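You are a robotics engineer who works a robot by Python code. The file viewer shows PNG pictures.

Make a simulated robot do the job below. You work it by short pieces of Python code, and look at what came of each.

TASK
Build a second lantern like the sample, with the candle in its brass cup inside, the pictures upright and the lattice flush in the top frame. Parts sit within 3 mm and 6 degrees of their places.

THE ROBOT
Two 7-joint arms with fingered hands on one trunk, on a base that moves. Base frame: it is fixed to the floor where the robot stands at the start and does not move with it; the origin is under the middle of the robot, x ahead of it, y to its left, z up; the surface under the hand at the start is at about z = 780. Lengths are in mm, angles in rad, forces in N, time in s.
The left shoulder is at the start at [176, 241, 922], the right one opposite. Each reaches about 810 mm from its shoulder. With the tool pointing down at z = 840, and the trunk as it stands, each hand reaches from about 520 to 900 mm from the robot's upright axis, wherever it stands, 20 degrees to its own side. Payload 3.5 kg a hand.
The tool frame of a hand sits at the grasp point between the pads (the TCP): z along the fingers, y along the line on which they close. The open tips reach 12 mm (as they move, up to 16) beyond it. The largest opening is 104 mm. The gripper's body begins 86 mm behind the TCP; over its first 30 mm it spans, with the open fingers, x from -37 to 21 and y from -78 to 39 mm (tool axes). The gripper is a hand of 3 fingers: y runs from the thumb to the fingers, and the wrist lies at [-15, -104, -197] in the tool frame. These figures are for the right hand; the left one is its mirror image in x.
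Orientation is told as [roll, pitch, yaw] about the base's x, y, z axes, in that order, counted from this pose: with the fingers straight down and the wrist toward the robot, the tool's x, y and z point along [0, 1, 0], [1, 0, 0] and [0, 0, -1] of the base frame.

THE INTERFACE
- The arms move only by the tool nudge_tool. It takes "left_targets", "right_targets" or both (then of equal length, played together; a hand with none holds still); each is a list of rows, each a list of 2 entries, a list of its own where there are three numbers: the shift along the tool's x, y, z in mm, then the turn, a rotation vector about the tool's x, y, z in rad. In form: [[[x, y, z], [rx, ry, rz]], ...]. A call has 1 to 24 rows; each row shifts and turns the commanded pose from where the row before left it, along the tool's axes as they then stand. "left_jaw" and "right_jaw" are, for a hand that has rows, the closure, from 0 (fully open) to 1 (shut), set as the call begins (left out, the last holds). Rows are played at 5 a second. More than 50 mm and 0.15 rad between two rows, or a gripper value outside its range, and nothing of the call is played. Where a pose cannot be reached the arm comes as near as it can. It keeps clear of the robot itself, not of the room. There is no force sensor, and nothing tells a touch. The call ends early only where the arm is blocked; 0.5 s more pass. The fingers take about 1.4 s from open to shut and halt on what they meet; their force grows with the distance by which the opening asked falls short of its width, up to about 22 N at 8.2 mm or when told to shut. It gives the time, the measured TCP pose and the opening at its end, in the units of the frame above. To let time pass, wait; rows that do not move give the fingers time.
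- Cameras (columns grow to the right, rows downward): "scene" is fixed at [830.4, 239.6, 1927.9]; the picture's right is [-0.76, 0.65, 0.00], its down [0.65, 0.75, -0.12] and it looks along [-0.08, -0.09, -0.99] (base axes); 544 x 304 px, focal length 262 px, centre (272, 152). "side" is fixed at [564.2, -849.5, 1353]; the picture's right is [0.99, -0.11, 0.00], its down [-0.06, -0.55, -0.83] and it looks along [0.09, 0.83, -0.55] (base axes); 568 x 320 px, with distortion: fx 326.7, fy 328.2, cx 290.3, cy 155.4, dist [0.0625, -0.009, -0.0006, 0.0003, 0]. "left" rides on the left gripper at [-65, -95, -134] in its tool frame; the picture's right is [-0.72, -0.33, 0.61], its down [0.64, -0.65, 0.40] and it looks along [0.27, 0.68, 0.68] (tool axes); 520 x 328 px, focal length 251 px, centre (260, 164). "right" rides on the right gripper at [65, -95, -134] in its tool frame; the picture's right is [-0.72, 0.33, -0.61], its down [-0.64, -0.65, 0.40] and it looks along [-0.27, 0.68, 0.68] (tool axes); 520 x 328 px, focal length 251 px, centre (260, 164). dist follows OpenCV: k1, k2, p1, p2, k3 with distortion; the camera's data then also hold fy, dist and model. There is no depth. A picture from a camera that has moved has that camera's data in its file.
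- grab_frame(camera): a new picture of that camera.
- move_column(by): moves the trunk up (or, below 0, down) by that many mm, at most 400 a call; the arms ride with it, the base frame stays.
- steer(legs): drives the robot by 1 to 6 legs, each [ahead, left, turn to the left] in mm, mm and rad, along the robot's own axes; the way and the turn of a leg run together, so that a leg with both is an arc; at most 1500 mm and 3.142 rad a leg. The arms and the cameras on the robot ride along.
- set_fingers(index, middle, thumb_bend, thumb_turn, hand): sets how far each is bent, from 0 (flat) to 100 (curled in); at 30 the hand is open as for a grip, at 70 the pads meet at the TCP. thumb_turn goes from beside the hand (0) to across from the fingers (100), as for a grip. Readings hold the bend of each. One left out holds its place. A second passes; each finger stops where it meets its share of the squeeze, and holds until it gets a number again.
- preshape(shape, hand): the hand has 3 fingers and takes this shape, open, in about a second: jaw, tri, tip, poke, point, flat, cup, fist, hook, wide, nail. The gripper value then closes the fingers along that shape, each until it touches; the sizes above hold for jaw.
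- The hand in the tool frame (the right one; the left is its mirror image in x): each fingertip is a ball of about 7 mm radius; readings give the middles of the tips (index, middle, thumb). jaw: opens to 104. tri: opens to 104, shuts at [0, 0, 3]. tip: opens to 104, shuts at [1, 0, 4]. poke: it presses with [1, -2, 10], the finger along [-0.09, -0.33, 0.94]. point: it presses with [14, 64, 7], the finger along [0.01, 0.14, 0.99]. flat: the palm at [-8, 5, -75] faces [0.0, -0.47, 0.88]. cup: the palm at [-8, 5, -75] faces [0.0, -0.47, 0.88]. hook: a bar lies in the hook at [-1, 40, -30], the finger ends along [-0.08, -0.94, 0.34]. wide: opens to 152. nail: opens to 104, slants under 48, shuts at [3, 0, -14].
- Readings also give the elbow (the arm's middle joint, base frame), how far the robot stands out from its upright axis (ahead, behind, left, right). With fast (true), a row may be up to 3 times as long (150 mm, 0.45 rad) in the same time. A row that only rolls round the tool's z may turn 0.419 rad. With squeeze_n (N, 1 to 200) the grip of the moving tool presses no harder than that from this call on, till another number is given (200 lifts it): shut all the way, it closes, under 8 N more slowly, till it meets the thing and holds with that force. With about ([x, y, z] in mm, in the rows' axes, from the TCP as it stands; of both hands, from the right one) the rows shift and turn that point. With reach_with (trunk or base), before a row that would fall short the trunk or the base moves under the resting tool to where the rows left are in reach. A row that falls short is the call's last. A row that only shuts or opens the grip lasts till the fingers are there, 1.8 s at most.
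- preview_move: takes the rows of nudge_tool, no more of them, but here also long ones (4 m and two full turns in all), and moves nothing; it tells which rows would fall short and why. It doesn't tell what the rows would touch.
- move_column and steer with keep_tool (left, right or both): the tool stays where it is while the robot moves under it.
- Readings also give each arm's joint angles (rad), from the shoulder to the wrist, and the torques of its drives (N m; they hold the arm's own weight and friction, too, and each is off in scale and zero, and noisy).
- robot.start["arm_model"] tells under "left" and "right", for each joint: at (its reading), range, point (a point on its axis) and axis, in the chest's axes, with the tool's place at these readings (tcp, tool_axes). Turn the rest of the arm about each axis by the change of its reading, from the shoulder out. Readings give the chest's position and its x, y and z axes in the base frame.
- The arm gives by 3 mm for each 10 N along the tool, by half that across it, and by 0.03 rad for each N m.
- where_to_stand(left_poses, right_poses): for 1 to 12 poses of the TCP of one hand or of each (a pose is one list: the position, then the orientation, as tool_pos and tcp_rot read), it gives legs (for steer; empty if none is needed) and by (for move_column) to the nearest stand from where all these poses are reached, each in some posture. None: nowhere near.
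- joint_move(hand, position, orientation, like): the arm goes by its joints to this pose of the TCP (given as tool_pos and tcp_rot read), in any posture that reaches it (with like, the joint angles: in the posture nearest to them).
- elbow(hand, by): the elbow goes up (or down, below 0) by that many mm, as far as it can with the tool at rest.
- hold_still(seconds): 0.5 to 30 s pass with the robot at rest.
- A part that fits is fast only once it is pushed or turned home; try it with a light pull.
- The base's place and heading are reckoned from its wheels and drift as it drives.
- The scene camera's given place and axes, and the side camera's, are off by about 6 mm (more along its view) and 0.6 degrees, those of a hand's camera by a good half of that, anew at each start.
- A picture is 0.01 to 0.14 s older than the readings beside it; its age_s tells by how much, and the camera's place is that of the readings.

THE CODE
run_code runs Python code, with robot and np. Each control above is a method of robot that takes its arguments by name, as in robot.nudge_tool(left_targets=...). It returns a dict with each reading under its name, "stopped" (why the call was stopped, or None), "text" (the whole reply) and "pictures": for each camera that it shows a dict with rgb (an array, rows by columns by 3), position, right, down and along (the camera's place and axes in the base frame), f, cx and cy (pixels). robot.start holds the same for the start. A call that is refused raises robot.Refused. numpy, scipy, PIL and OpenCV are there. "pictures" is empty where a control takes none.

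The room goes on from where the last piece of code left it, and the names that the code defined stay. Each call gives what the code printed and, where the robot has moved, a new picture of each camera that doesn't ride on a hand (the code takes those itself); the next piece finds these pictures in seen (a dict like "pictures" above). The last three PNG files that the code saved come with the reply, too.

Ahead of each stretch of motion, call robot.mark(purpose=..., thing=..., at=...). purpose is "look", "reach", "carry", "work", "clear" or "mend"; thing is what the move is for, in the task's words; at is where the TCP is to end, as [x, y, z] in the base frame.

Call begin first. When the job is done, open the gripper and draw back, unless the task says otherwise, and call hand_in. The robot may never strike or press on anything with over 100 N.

Request:
begin()

```text
The code runs in /workdir/runs/start0.
time_s: 0.0
left_tool_pos: [470.1, 218.8, 1027.4]
left_tcp_rot: [-0.002, 0.0, 0.001]
left_opening: 103.6
left_shape: jaw
left_bend: [30.0, 30.0, 30.0, 97.0]
left_fingertips: [[-5.2, 58.1, 2.7], [10.8, 58.9, 4.1], [-0.8, -58.9, 2.2]]
left_joint angles: [2.628, 0.869, -1.059, 2.025, 1.766, -2.011, 1.192]
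left_joint torques: [7.33, -3.49, 2.97, -3.03, -0.42, 0.27, -0.03]
left_elbow: [344.1, 455.3, 1056.8]
right_tool_pos: [543.8, -164.4, 1049.7]
right_tcp_rot: [0.0, 0.001, 0.0]
right_opening: 103.6
right_shape: jaw
right_bend: [30.0, 30.0, 30.0, 97.0]
right_fingertips: [[6.0, 58.1, 1.9], [-11.0, 58.5, 3.6], [0.1, -59.8, 1.0]]
right_joint angles: [2.557, 0.599, -1.075, 1.719, 1.536, -2.011, 1.087]
right_joint torques: [10.7, -0.2, 5.53, -1.84, -0.4, 0.27, -0.07]
right_elbow: [395.4, -388.7, 1067.1]
trunk travel left (down, up): [-25.0, 729.0]
robot x, y, heading: [-0.0, -0.1, -0.003]
stands out: [620.0, 240.0, 527.0, 464.0]
chest position: [157.8, 0.2, 931.4]
chest axes: [[0.8984, 0.0, -0.4392], [0.0, 1.0, 0.0], [0.4392, 0.0, 0.8984]]
at 0 s; pictures: scene, side
```

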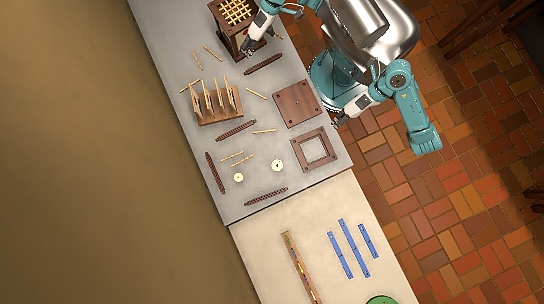

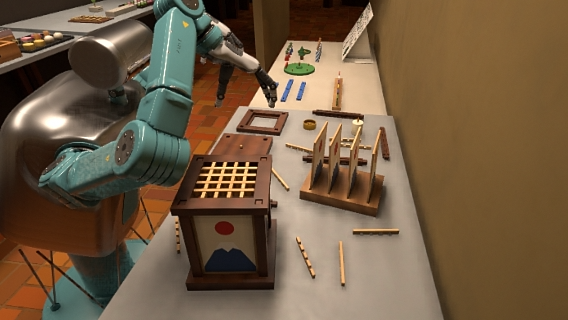

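```python
from PIL import Image
import os, json
print(robot.start.keys())
print(robot.start['arm_model'])
def save(p, name, s=3, crop=None):
    im=Image.fromarray(p['rgb'])
    if crop: im=im.crop(crop)
    im=im.resize((int(im.width*s),int(im.height*s)),Image.LANCZOS); im.save(name)
fr={}
for c in ['scene','side','left','right']:
    r=robot.grab_frame(camera=c)
    print(r.keys())
    fr[c]=r['pictures'][c]
    print({k:v for k,v in fr[c].items() if k!='rgb'})
save(fr['scene'],'scene.png',5,(160,0,380,240))
save(fr['side'],'side.png',4,(150,70,450,320))
save(fr['right'],'right.png',3)
print(os.getcwd())
```

```text
dict_keys(['stopped', 'text', 'time_s', 'left_tool_pos', 'left_tcp_rot', 'left_opening', 'left_shape', 'left_bend', 'left_fingertips', 'left_joint angles', 'left_joint torques', 'left_elbow', 'right_tool_pos', 'right_tcp_rot', 'right_opening', 'right_shape', 'right_bend', 'right_fingertips', 'right_joint angles', 'right_joint torques', 'right_elbow', 'trunk travel left (down, up)', 'robot x, y, heading', 'stands out', 'chest position', 'chest axes', 'pictures', 'arm_model'])
{'left': {'at': [2.62777, 0.86917, -1.06011, 2.02388, 1.76627, -2.0101, 1.19119], 'range': [[-1.15192, 2.96706], [-0.40143, 2.56563], [-2.56563, 2.56563], [0.03491, 2.51327], [-2.86234, 2.86234], [-2.00713, 2.00713], [-3.00197, 3.00197]], 'point': [[20.0, 173.5, 0.0], [20.0, 240.5, 0.0], [48.7, 309.6, 50.9], [112.9, 454.7, 193.1], [99.6, 392.4, 261.8], [56.6, 233.3, 354.8], [105.6, 233.3, 329.9]], 'axis': [[0.0, -1.0, 0.0], [-0.8709, 0.0, 0.4915], [-0.3172, -0.7638, -0.5621], [0.9433, -0.3155, -0.1037], [0.2271, 0.8407, -0.4916], [-0.4209, -0.3705, -0.828], [-0.8914, -0.0001, 0.4532]], 'slides': [False, False, False, False, False, False, False], 'tcp': [237.1, 218.2, 223.5], 'tool_axes':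 [[0.0, 1.0, 0.0], [0.8984, 0.0, 0.4392], [0.4392, 0.0, -0.8984]]}, 'right': {'at': [2.55673, 0.59917, -1.07512, 1.7195, 1.53589, -2.0101, 1.08786], 'range': [[-1.15192, 2.96706], [-0.40143, 2.56563], [-2.56563, 2.56563], [0.03491, 2.51327], [-2.86234, 2.86234], [-2.00713, 2.00713], [-3.00197, 3.00197]], 'point': [[20.0, -173.5, 0.0], [20.0, -240.5, 0.0], [61.3, -291.6, 62.3], [154.0, -389.8, 227.1], [149.6, -331.2, 300.0], [113.8, -179.4, 407.3], [162.9, -179.4, 382.4]], 'axis': [[0.0, -1.0, 0.0], [0.8338, 0.0, -0.552], [0.4559, -0.564, 0.6885], [-0.8816, -0.3927, 0.262], [-0.1888, 0.8019, 0.5668], [0.4016, -0.4636, 0.7898], [0.8914, 0.0, -0.4533]], 'slides': [False, False, False, False, False, False, False], 'tcp': [294.3, -164.4, 276.0], 'tool_axes': [[-0.0004, 1.0, -0.0007], [0.8984, 0.0007, 0.4391], [0.4391, -0.0005, -0.8984]]}}
dict_keys(['stopped', 'text', 'taken', 'pictures'])
{'position': array([ 830.4,  239.6, 1927.9]), 'right': array([-0.7593,  0.6507,  0.    ]), 'down': array([ 0.6459,  0.7537, -0.1214]), 'along': array([-0.079 , -0.0922, -0.9926]), 'f': 262.5, 'cx': 272.0, 'cy': 152.0, 'age_s': 0.072}
dict_keys(['stopped', 'text', 'taken', 'pictures'])
{'position': array([ 564.2, -849.5, 1353. ]), 'right': array([ 0.9937, -0.1123,  0.    ]), 'down': array([-0.0623, -0.5508, -0.8323]), 'along': array([ 0.0935,  0.8271, -0.5543]), 'f': 326.7, 'cx': 290.3, 'cy': 155.4, 'fy': 328.2, 'dist': array([ 0.0625, -0.009 , -0.0006,  0.0003,  0.    ]), 'model': 'radial', 'age_s': 0.066}
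dict_keys(['stopped', 'text', 'taken', 'pictures'])
{'position': array([ 374.9,  153.6, 1161.5]), 'right': array([-0.3274, -0.7197, -0.6123]), 'down': array([-0.6522,  0.6409, -0.4046]), 'along': array([ 0.6836,  0.2668, -0.6794]), 'f': 251.0, 'cx': 260.0, 'cy': 164.0, 'age_s': 0.032}
dict_keys(['stopped', 'text', 'taken', 'pictures'])
{'position': array([ 447.8,  -99.1, 1183.4]), 'right': array([ 0.3259, -0.7176,  0.6155]), 'down': array([-0.6519, -0.6421, -0.4034]), 'along': array([ 0.6847, -0.2698, -0.6771]), 'f': 251.0, 'cx': 260.0, 'cy': 164.0, 'age_s': 0.034}
/workdir/runs/start0
at 0 s; pictures: scene.png, side.png, right.png
```

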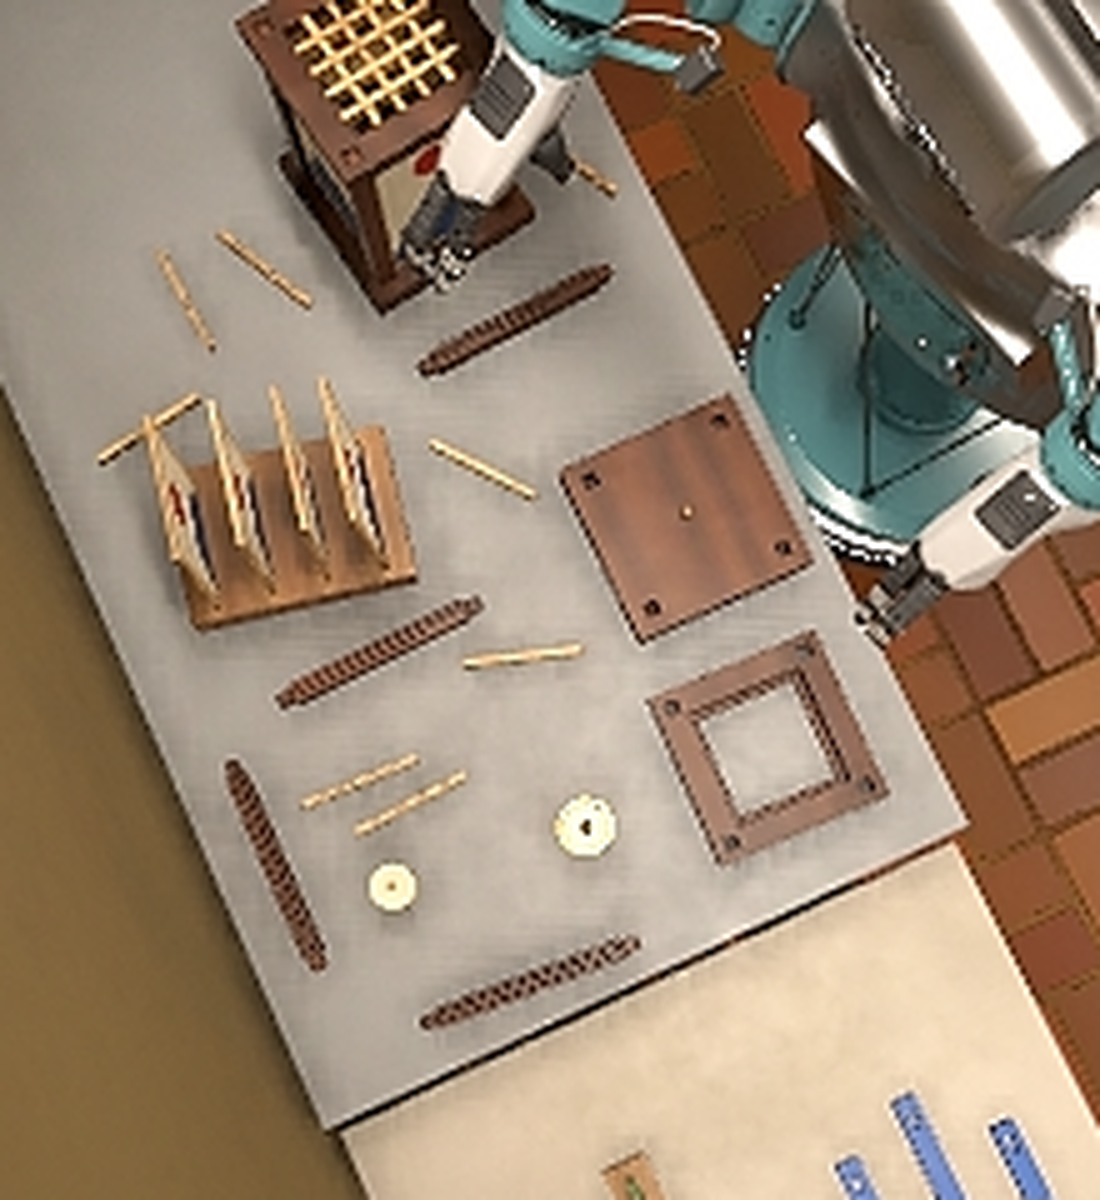

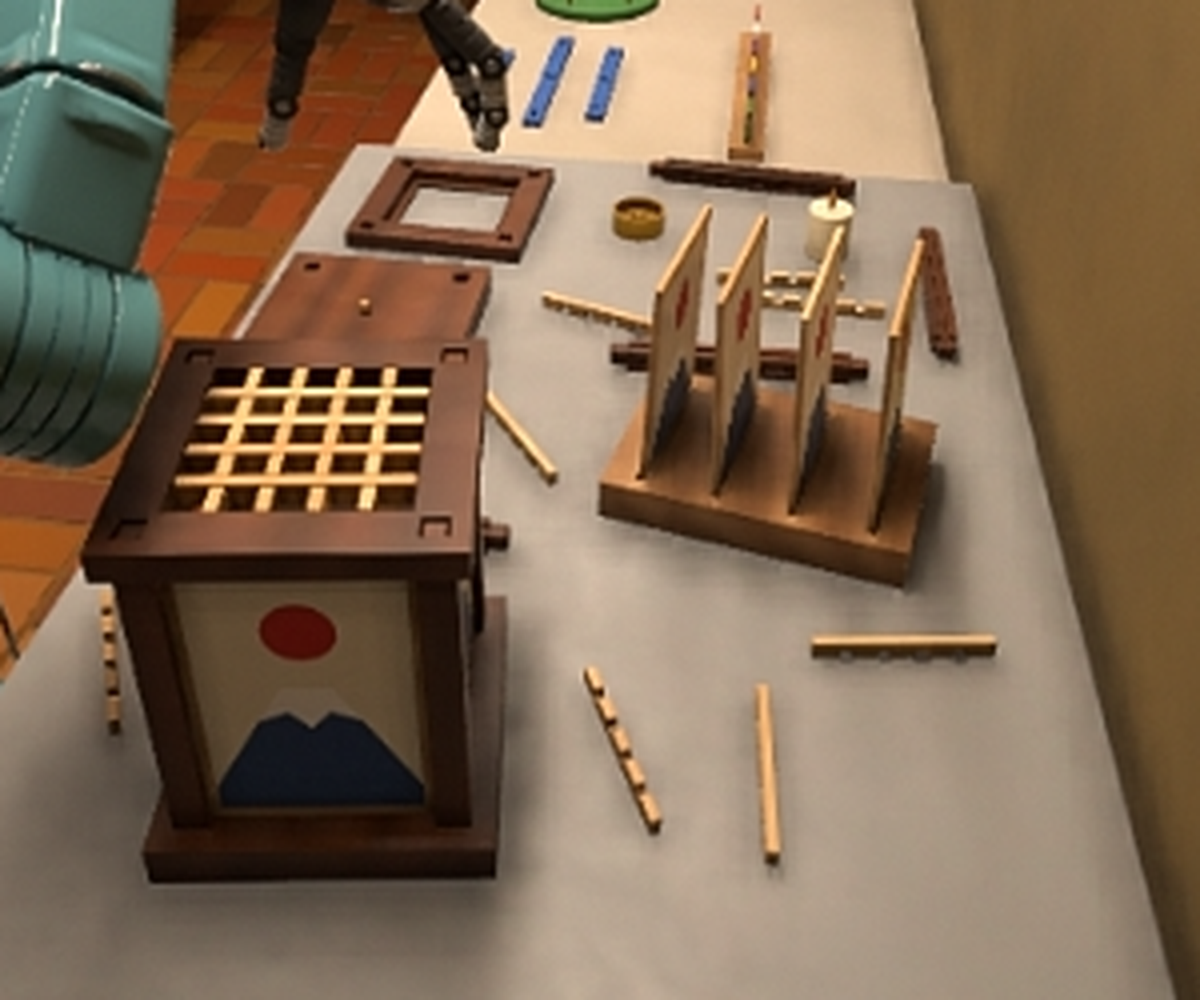

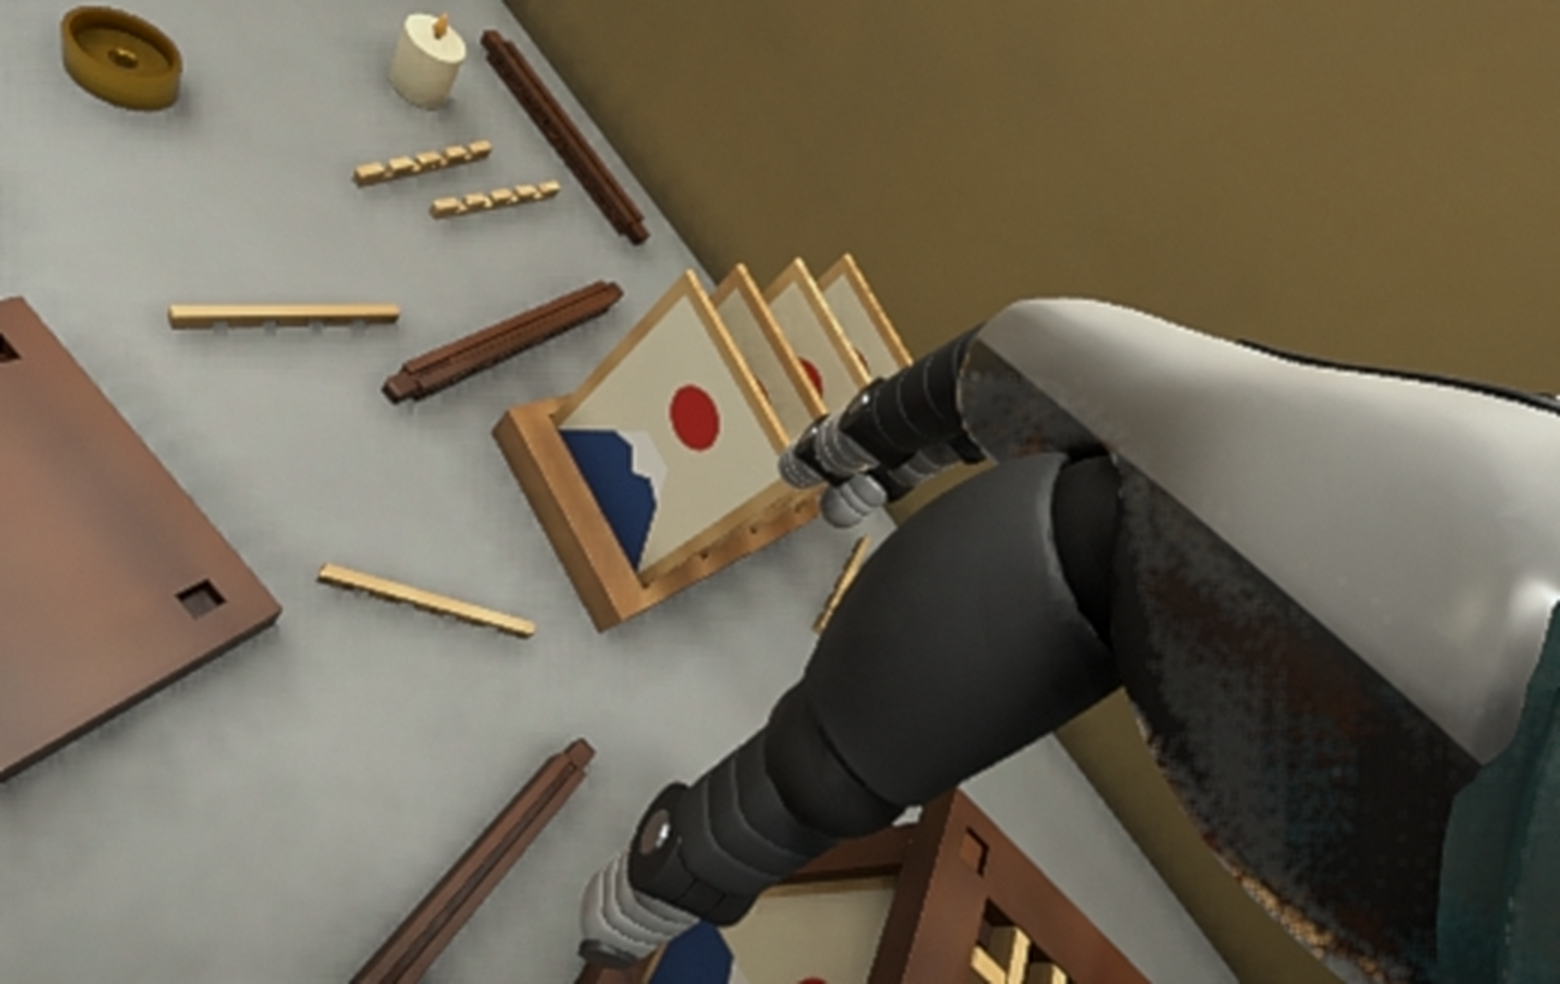

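```python
save(fr['left'],'left.png',3)
save(fr['right'],'r2.png',6,(0,0,260,220))
save(fr['side'],'s2.png',8,(160,140,300,300))
```

```text
at 0 s; pictures: left.png, r2.png, s2.png
```

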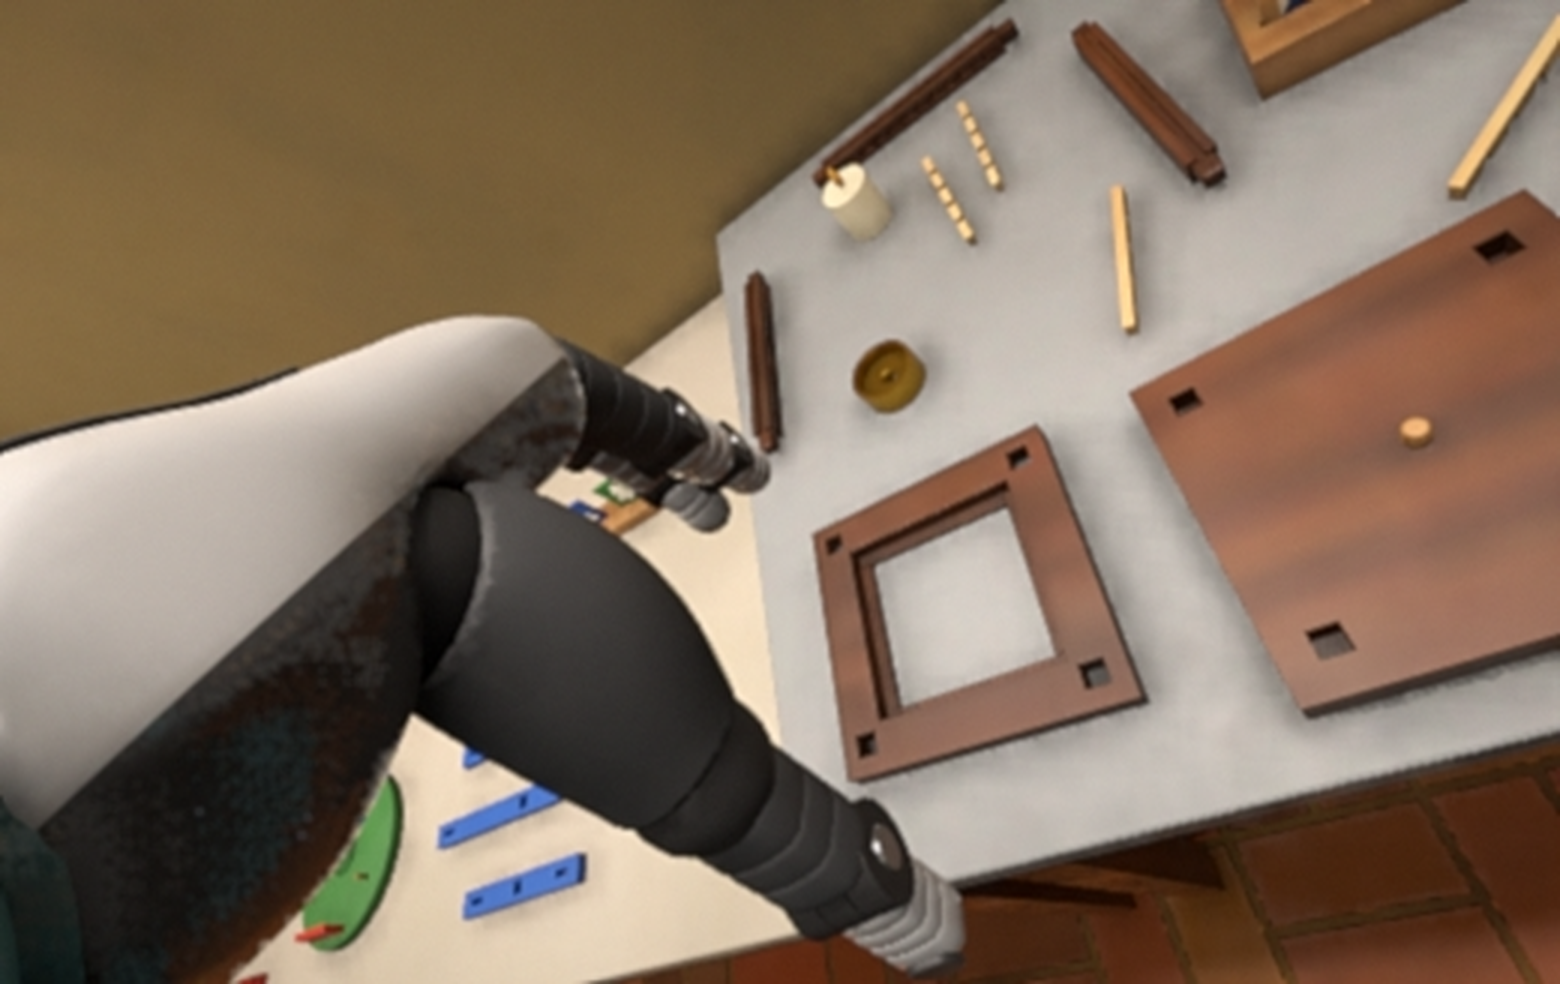

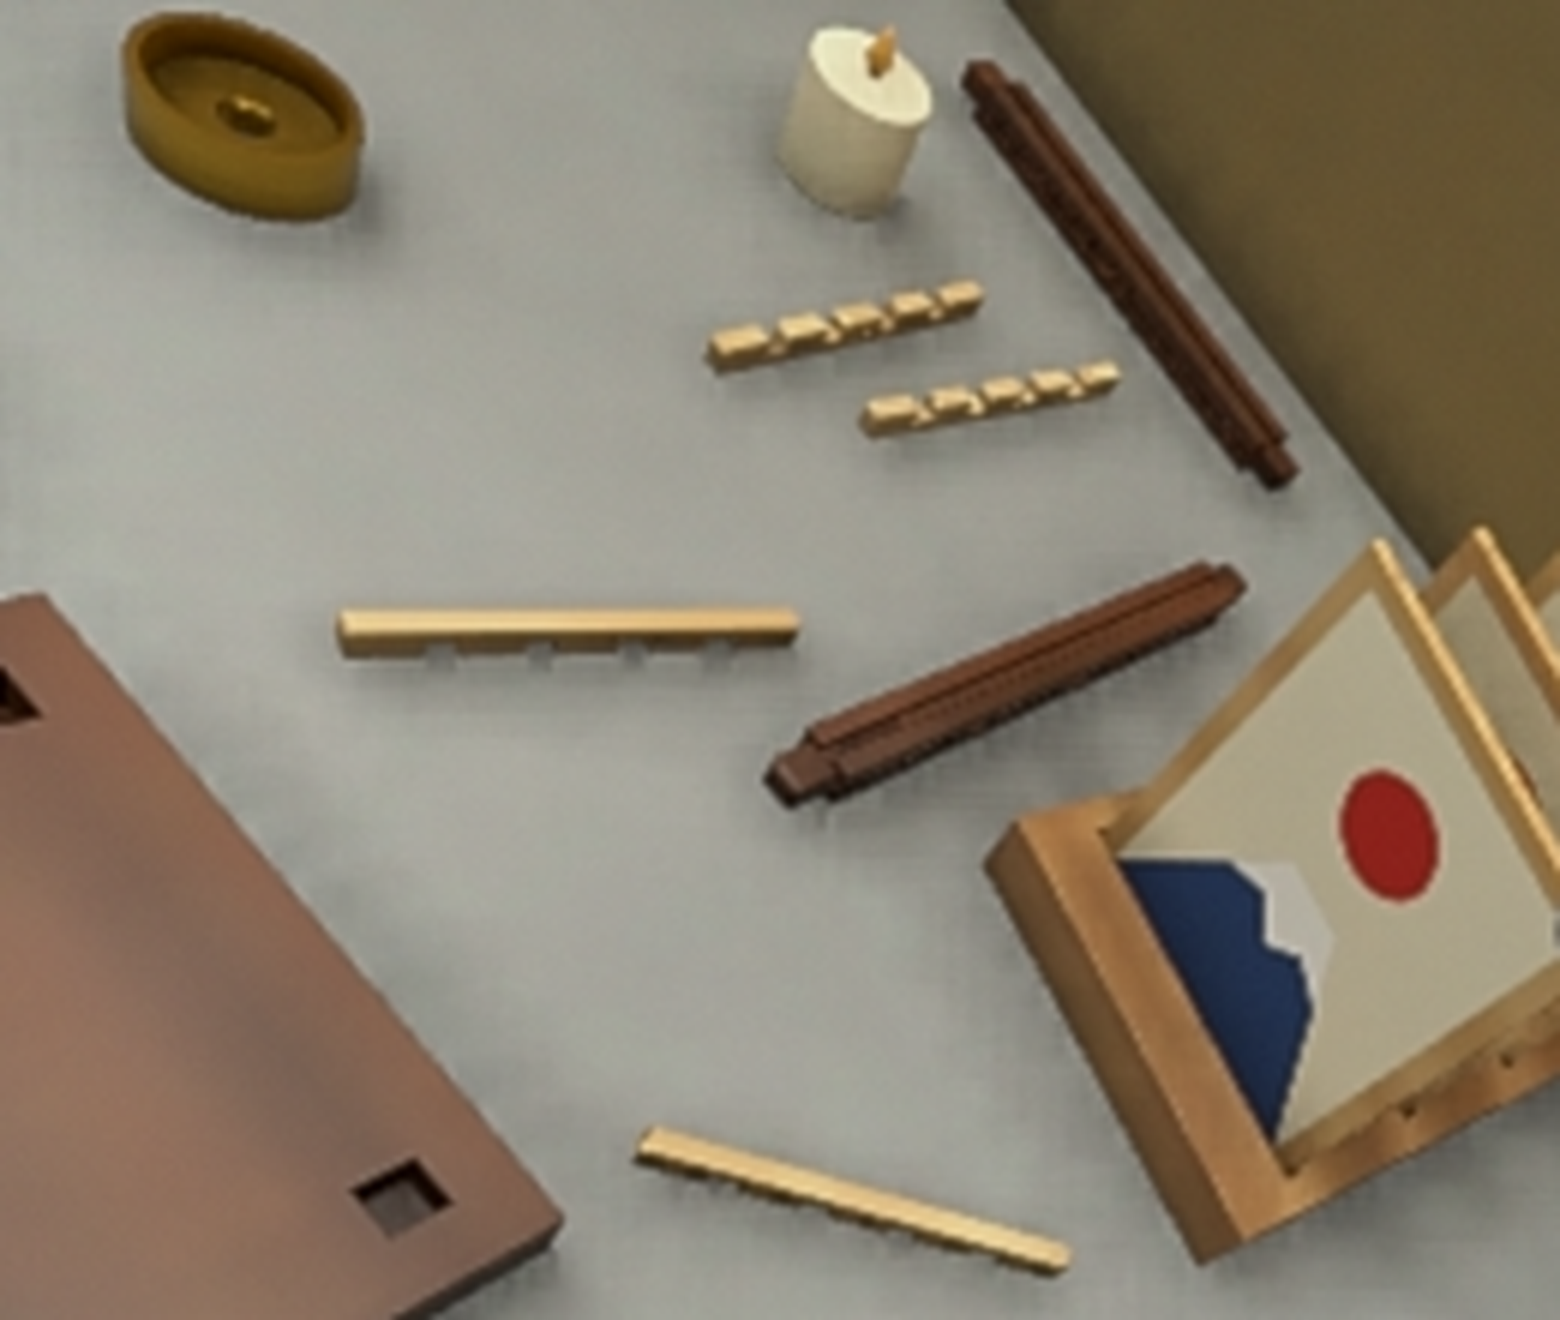

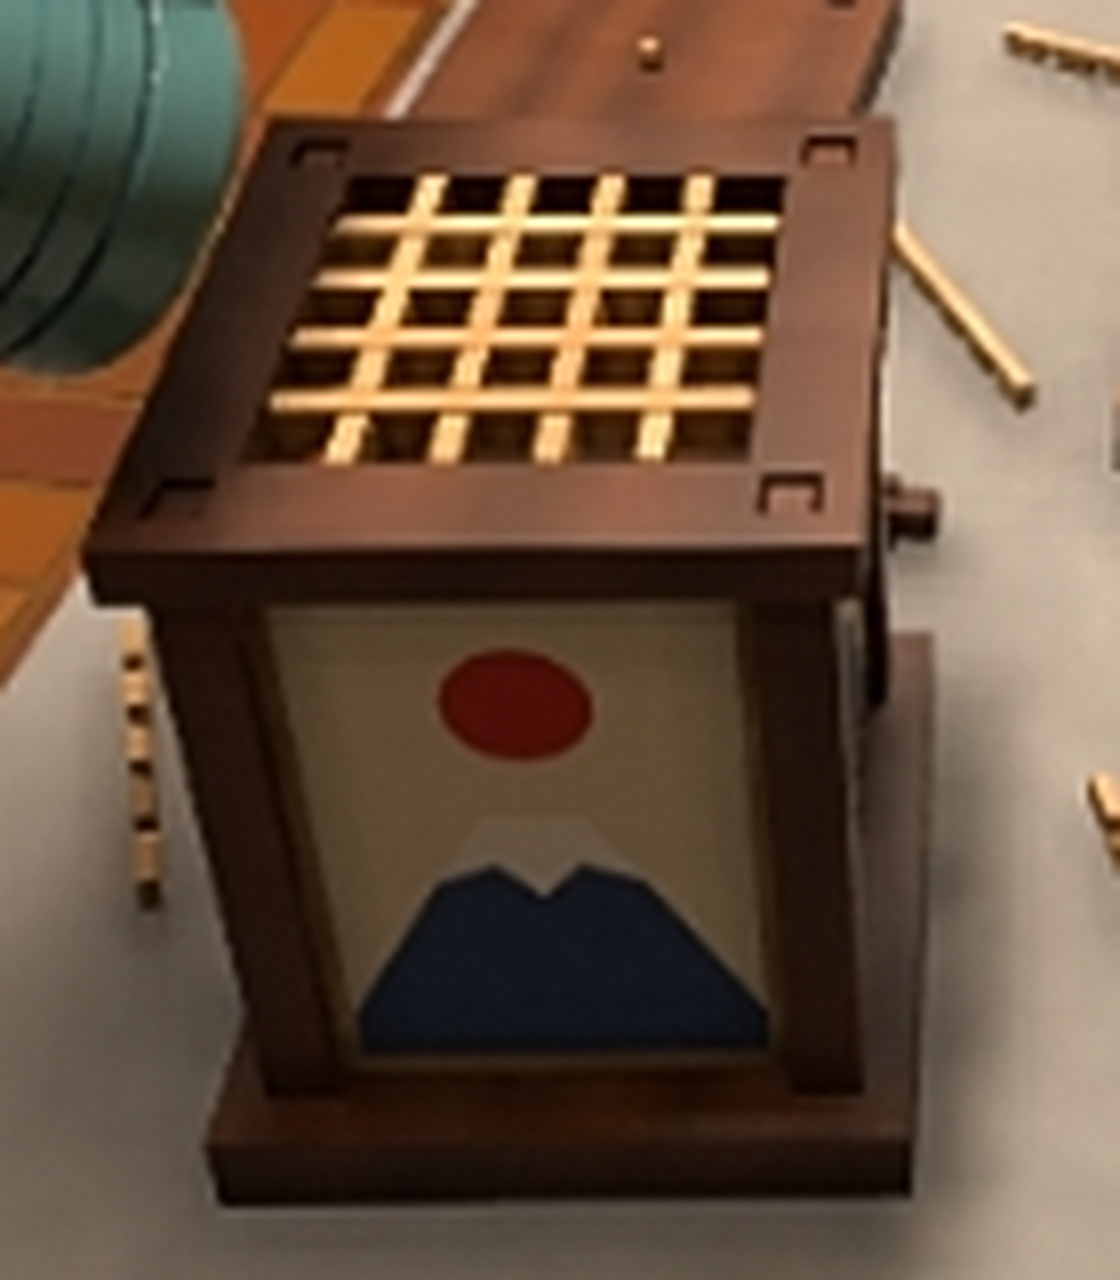

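```python
import cv2
from scipy.spatial.transform import Rotation as Rot
from scipy.optimize import least_squares
from PIL import ImageDraw
np.set_printoptions(precision=2,suppress=True,linewidth=160)
def camR(p):
    M=np.array([p['right'],p['down'],p['along']],float)
    u,s,vt=np.linalg.svd(M); return u@vt
def proj(p,P):
    P=np.asarray(P,float); q=(P-p['position'])@camR(p).T
    x=q[...,0]/q[...,2]; y=q[...,1]/q[...,2]
    if 'dist' in p and p['dist'] is not None:
        k1,k2,p1,p2,k3=p['dist']; r2=x*x+y*y; g=1+k1*r2+k2*r2*r2+k3*r2**3
        x,y=x*g+2*p1*x*y+p2*(r2+2*x*x), y*g+p1*(r2+2*y*y)+2*p2*x*y
    return np.stack([p['f']*x+p['cx'],p.get('fy',p['f'])*y+p['cy']],-1)
def ray(p,uv):
    x=(uv[0]-p['cx'])/p['f']; y=(uv[1]-p['cy'])/p.get('fy',p['f'])
    if 'dist' in p and p['dist'] is not None:
        x,y=cv2.undistortPoints(np.array([[[x,y]]],float),np.eye(3),np.array(p['dist']))[0,0]
    d=np.array([x,y,1.])@camR(p); return d/np.linalg.norm(d)
def onz(p,uv,z):
    d=ray(p,uv); return p['position']+d*(z-p['position'][2])/d[2]
def tri(obs):
    A=np.zeros((3,3));b=np.zeros(3)
    for p,uv in obs:
        d=ray(p,uv);M=np.eye(3)-np.outer(d,d);A+=M;b+=M@p['position']
    X=np.linalg.solve(A,b); return X,[np.array(uv)-proj(p,X) for p,uv in obs]
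# convention: pixel coords continuous, pixel (i,j) centre at (i+.5,j+.5)
def ortho(p,z,x0,x1,y0,y1,s=2,grid=50,gain=1):
    # picture up = +x, picture left = +y
    xs=x1-(np.arange(int((x1-x0)*s))+.5)/s; ys=y1-(np.arange(int((y1-y0)*s))+.5)/s
    Y,X=np.meshgrid(ys,xs); uv=proj(p,np.stack([X,Y,np.full_like(X,z)],-1)).astype(np.float32)-.5
    im=cv2.remap(p['rgb'],uv[...,0],uv[...,1],cv2.INTER_CUBIC)
    if gain!=1: im=(255*(im/255.)**(1/gain)).astype(np.uint8)
    im=Image.fromarray(im); d=ImageDraw.Draw(im,'RGBA')
    if grid:
        for x in np.arange(np.ceil(x0/grid)*grid,x1,grid):
            d.line([(0,(x1-x)*s),(im.width,(x1-x)*s)],fill=(0,255,255,70)); d.text((2,(x1-x)*s),str(int(x)),fill=(0,255,255))
        for y in np.arange(np.ceil(y0/grid)*grid,y1,grid):
            d.line([((y1-y)*s,0),((y1-y)*s,im.height)],fill=(0,255,255,70)); d.text(((y1-y)*s+2,2),str(int(y)),fill=(0,255,255))
    return im
ortho(fr['scene'],780,380,1050,-480,480,1.6).save('a.png')
ortho(fr['side'],780,380,1050,-480,480,1.6).save('b.png')
ortho(fr['right'],780,380,1050,-480,480,1.6).save('c.png')
```

```text
at 0 s; pictures: a.png, b.png, c.png
```

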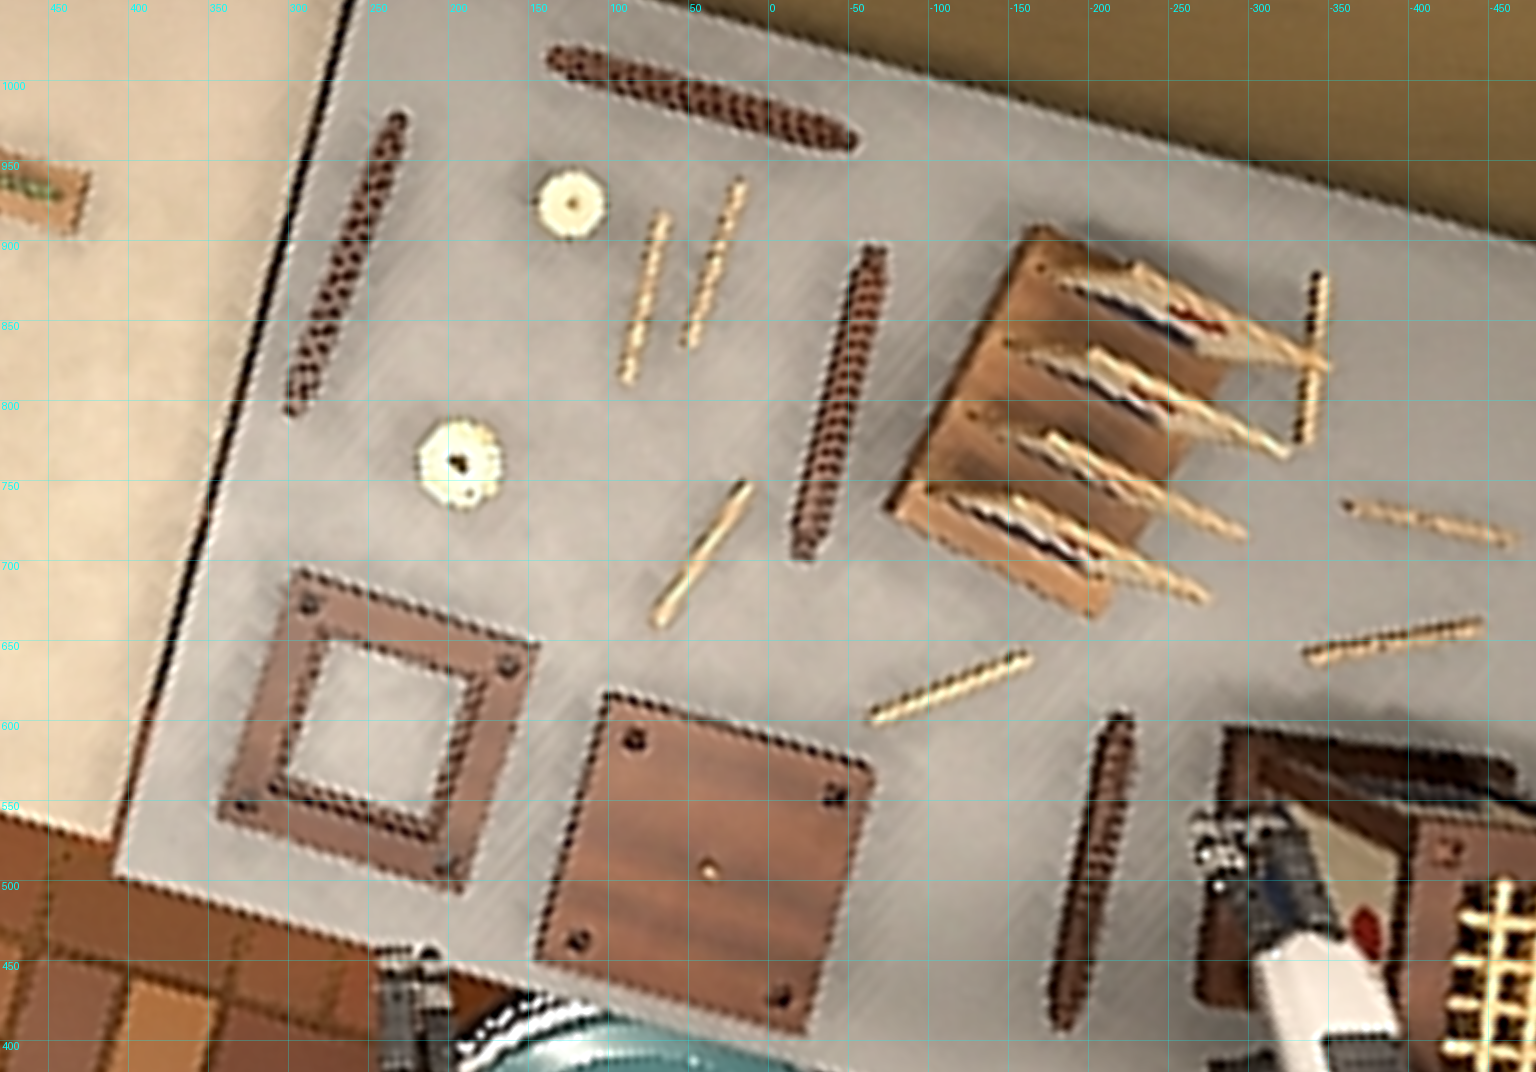

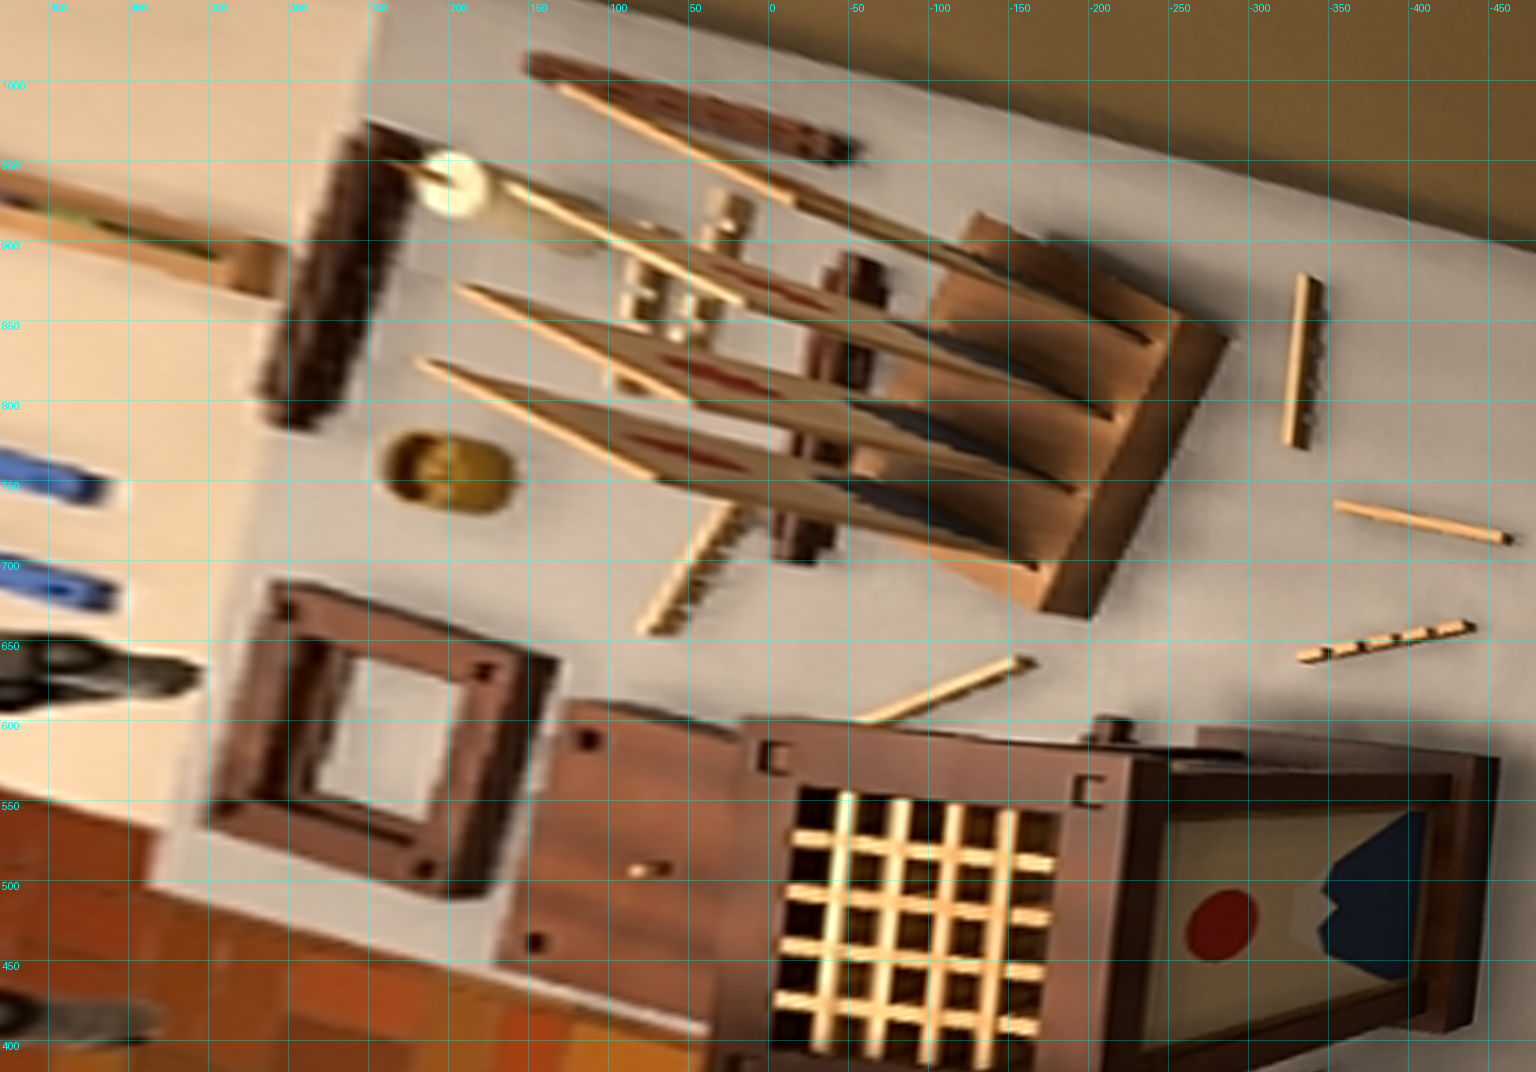

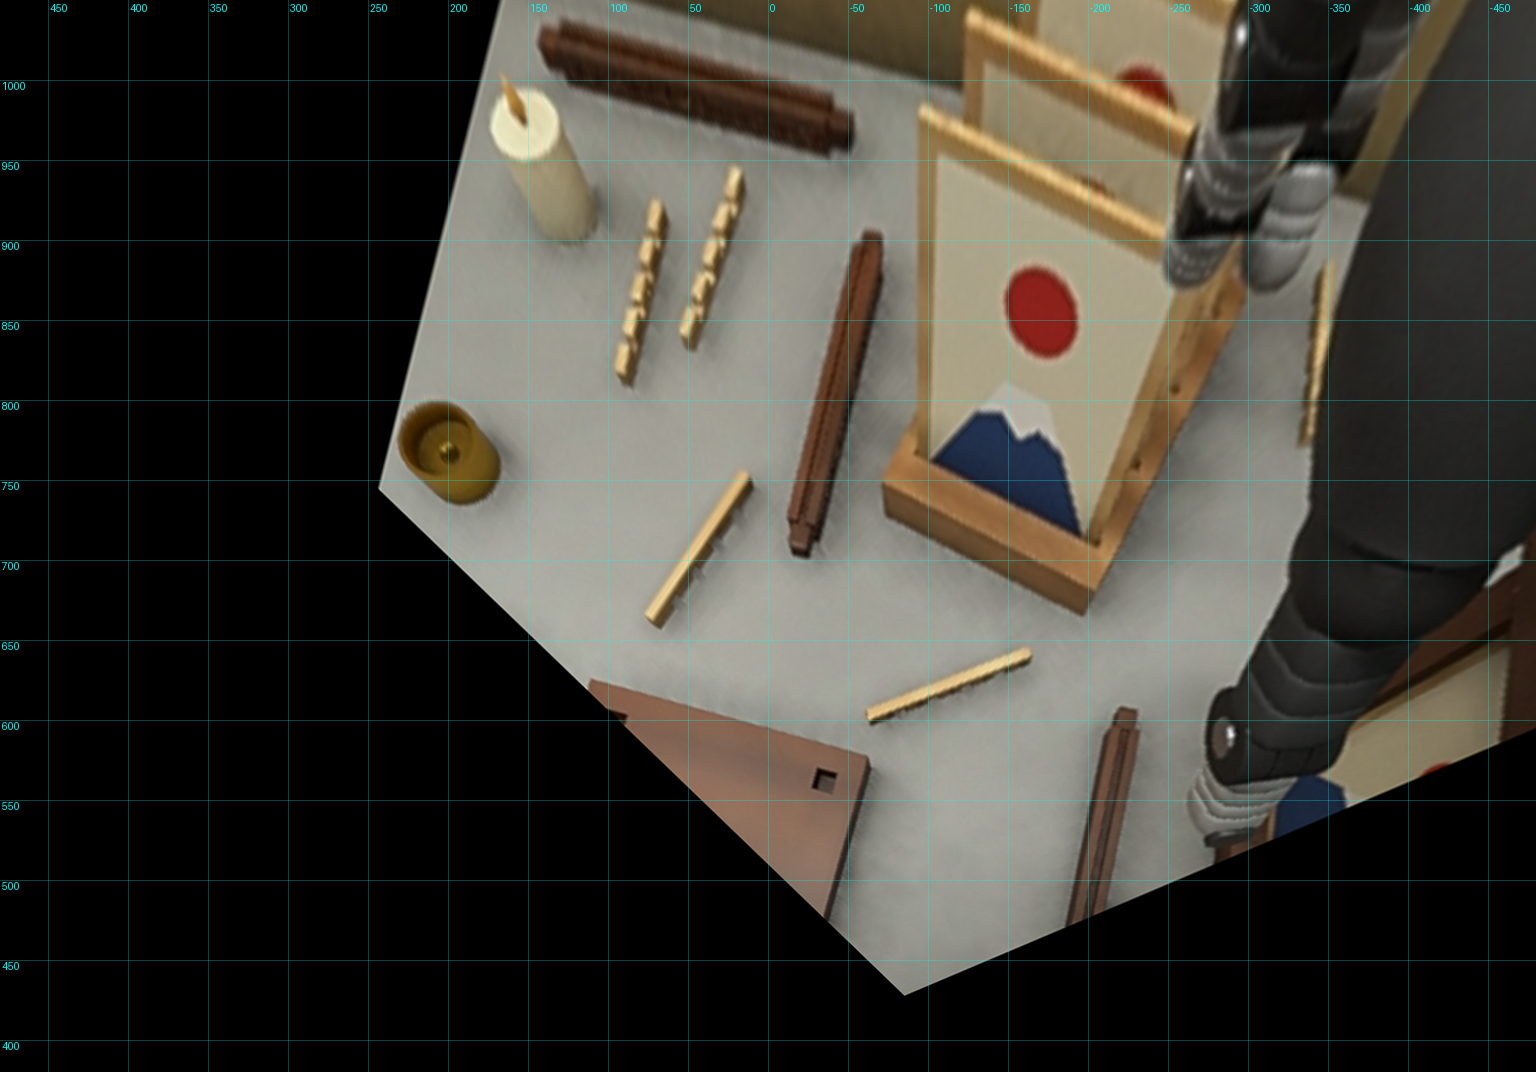

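```python
R0=np.array([[0,1,0],[1,0,0],[0,0,-1]],float).T
def rpy2R(r): return Rot.from_euler('xyz',r).as_matrix()@R0
def R2rpy(R): return Rot.from_matrix(R@R0.T).as_euler('xyz')
def Rz(a): return Rot.from_euler('z',a,degrees=True).as_matrix()
def Rx(a): return Rot.from_euler('x',a,degrees=True).as_matrix()
def Ry(a): return Rot.from_euler('y',a,degrees=True).as_matrix()
AM=robot.start['arm_model']
state=dict(robot.start)
def rotm(a,t):
    K=np.array([[0,-a[2],a[1]],[a[2],0,-a[0]],[-a[1],a[0],0]]); return np.eye(3)+np.sin(t)*K+(1-np.cos(t))*K@K
def fk(h,q,cp=None,cR=None,full=False):
    m=AM[h]
    if cp is None: cp=np.array(state['chest position']); cR=np.array(state['chest axes']).T
    R=cR.copy(); t=cp.copy(); pts=[];axs=[]
    for i in range(7):
        a=np.array(m['axis'][i]);a=a/np.linalg.norm(a); p=np.array(m['point'][i])
        pts.append(R@p+t); axs.append(R@a)
        Ri=rotm(a,q[i]-m['at'][i]); t=t+R@(p-Ri@p); R=R@Ri
    P=R@np.array(m['tcp'])+t; T=R@np.array(m['tool_axes']).T
    return (P,T,np.array(pts),np.array(axs)) if full else (P,T)
for h in ['left','right']:
    P,T,pts,axs=fk(h,state[h+'_joint angles'],full=True); print(P,R2rpy(T)); print(np.c_[pts,axs]); print((pts-P)@T)
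def pose(h): return np.array(state[h+'_tool_pos']),rpy2R(state[h+'_tcp_rot'])
def rel(P0,Ra,P1,Rb): return [list(map(float,Ra.T@(np.array(P1)-P0))),list(map(float,Rot.from_matrix(Ra.T@Rb).as_rotvec()))]
def prev(h,wps):
    P,R=pose(h); rows=[]
    for p,r in wps: rows.append(rel(P,R,p,r)); P,R=np.array(p,float),r
    return robot.preview_move(**{h+'_targets':rows})
print(prev('left',[([760,190,795],R0),([760,190,900],R0),([505,40,900],R0),([505,40,810],R0)]))
print(prev('left',[([920,120,900],R0),([920,120,815],R0),([990,40,790],R0)])['text'])
print(robot.where_to_stand(left_poses=[[760,190,795,0,0,0],[505,40,810,0,0,0],[920,120,815,0,0,0]]))
```

```text
[ 468.72  218.42 1028.2 ] [ 0. -0.  0.]
[[ 175.77  173.7   922.62    0.     -1.      0.  ]
 [ 175.77  240.7   922.62   -0.57    0.      0.82]
 [ 223.91  309.79  955.76   -0.53   -0.76   -0.37]
 [ 344.01  454.87 1055.37    0.8    -0.32   -0.51]
 [ 362.07  392.53 1122.93   -0.01    0.84   -0.54]
 [ 363.96  233.38 1225.31   -0.74   -0.37   -0.56]
 [ 397.11  233.41 1181.46   -0.6    -0.      0.8 ]]
[[ -44.73 -293.11  105.17]
 [  22.27 -293.09  105.21]
 [  91.38 -244.89   72.18]
 [ 236.5  -124.63  -27.2 ]
 [ 174.18 -106.49  -94.77]
 [  15.1  -104.5  -197.24]
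 [  15.1   -71.41 -153.35]]
[ 543.32 -164.37 1050.2 ] [-0.  0.  0.]
[[ 175.77 -173.3   922.62    0.     -1.      0.  ]
 [ 175.77 -240.3   922.62    0.51    0.     -0.86]
 [ 240.23 -291.39  960.47    0.71   -0.56    0.42]
 [ 395.88 -389.56 1067.86   -0.68   -0.39    0.62]
 [ 423.94 -330.98 1135.31    0.08    0.8     0.59]
 [ 438.9  -179.22 1247.49    0.71   -0.46    0.53]
 [ 472.06 -179.25 1203.54    0.6    -0.     -0.8 ]]
[[  -8.47 -367.5   127.76]
 [ -75.47 -367.55  127.85]
 [-126.66 -303.15   90.04]
 [-225.09 -147.64  -17.3 ]
 [-166.63 -119.56  -84.84]
 [ -15.02 -104.52 -197.21]
 [ -15.02  -71.34 -153.28]]
{'stopped': None, 'text': 'every row is in reach\nleft fingertips at the last pose, as now bent (base frame): [[562.0, 34.0, 807.0], [563.0, 51.0, 806.0], [445.0, 40.0, 808.0]]', 'every row is in reach': '', 'left fingertips at the last pose, as now bent (base frame)': [[562.0, 34.0, 807.0], [563.0, 51.0, 806.0], [445.0, 40.0, 808.0]], 'pictures': {}}
left hand would fall short: row 1, 2, 3 (row 1: the arm is stretched; short by 105.0 mm and 0.0 rad; no clear posture reaches the last pose from here; it does with the base 300.0 mm ahead and 0.0 to the left; with reach_with the robot looks for a place from which the rows are in reach)
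left fingertips at the last pose, as now bent (base frame): [[1047.0, 33.0, 787.0], [1048.0, 50.0, 786.0], [930.0, 39.0, 788.0]]
{'stopped': None, 'text': 'legs: [[150.0, 225.0, 0.0], [0.0, 0.0, -0.524]]\nby: 0.0', 'legs': [[150.0, 225.0, 0.0], [0.0, 0.0, -0.524]], 'by': 0.0, 'pictures': {}}
at 0 s; pictures: scene, side
```

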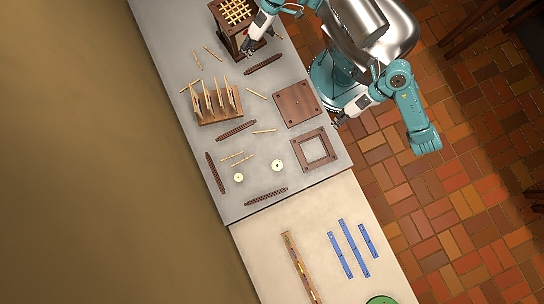

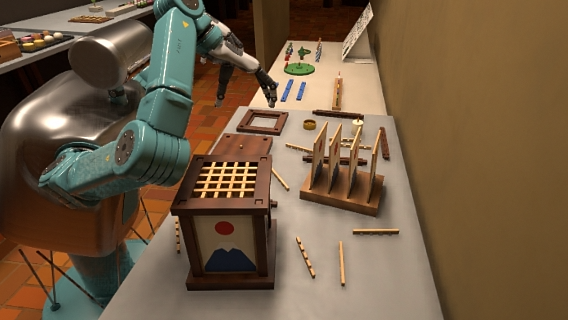

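```python
def grab(c,n=1):
    ps=[robot.grab_frame(camera=c)['pictures'][c] for i in range(n)]
    p=dict(ps[-1]); p['rgb']=np.mean([q['rgb'] for q in ps],0).round().astype(np.uint8); p['cam']=c
    if c in('left','right'): p['tp']=pose(c)
    return p
def crop(p,box,s=8,gain=1.6):
    a=(255*(p['rgb']/255.)**(1/gain)).astype(np.uint8)
    im=Image.fromarray(a).crop(box); return im.resize((int(im.width*s),int(im.height*s)),Image.BICUBIC)
def tile(ims,cols=None):
    cols=cols or len(ims); rows=[ims[i:i+cols] for i in range(0,len(ims),cols)]
    W=max(sum(i.width+4 for i in r) for r in rows); H=sum(max(i.height for i in r)+4 for r in rows)
    o=Image.new('RGB',(W,H)); y=0
    for r in rows:
        x=0
        for i in r: o.paste(i,(x,y)); x+=i.width+4
        y+=max(i.height for i in r)+4
    return o
a=robot.grab_frame(camera='right')['pictures']['right']; b=robot.grab_frame(camera='right')['pictures']['right']
print(np.std(a['rgb'].astype(float)-b['rgb']), a['position'],b['position'])
F0={c:grab(c,6) for c in ['scene','side','left','right']}
tile([crop(F0['right'],(120,85,215,140)),crop(F0['right'],(150,5,225,85)),crop(F0['right'],(110,240,205,328)),crop(F0['left'],(350,0,420,70),10)],2).save('a.png')
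tile([crop(F0['left'],(235,85,275,155),10),crop(F0['left'],(265,0,345,70),10),crop(F0['side'],(305,105,395,170),12)],2).save('b.png')
ortho(F0['left'],796,380,750,-100,400,3).save('c.png')
```

```text
1.8451307798789394 [ 447.8  -99.1 1183.4] [ 447.8  -99.1 1183.4]
at 0 s; pictures: a.png, b.png, c.png
```

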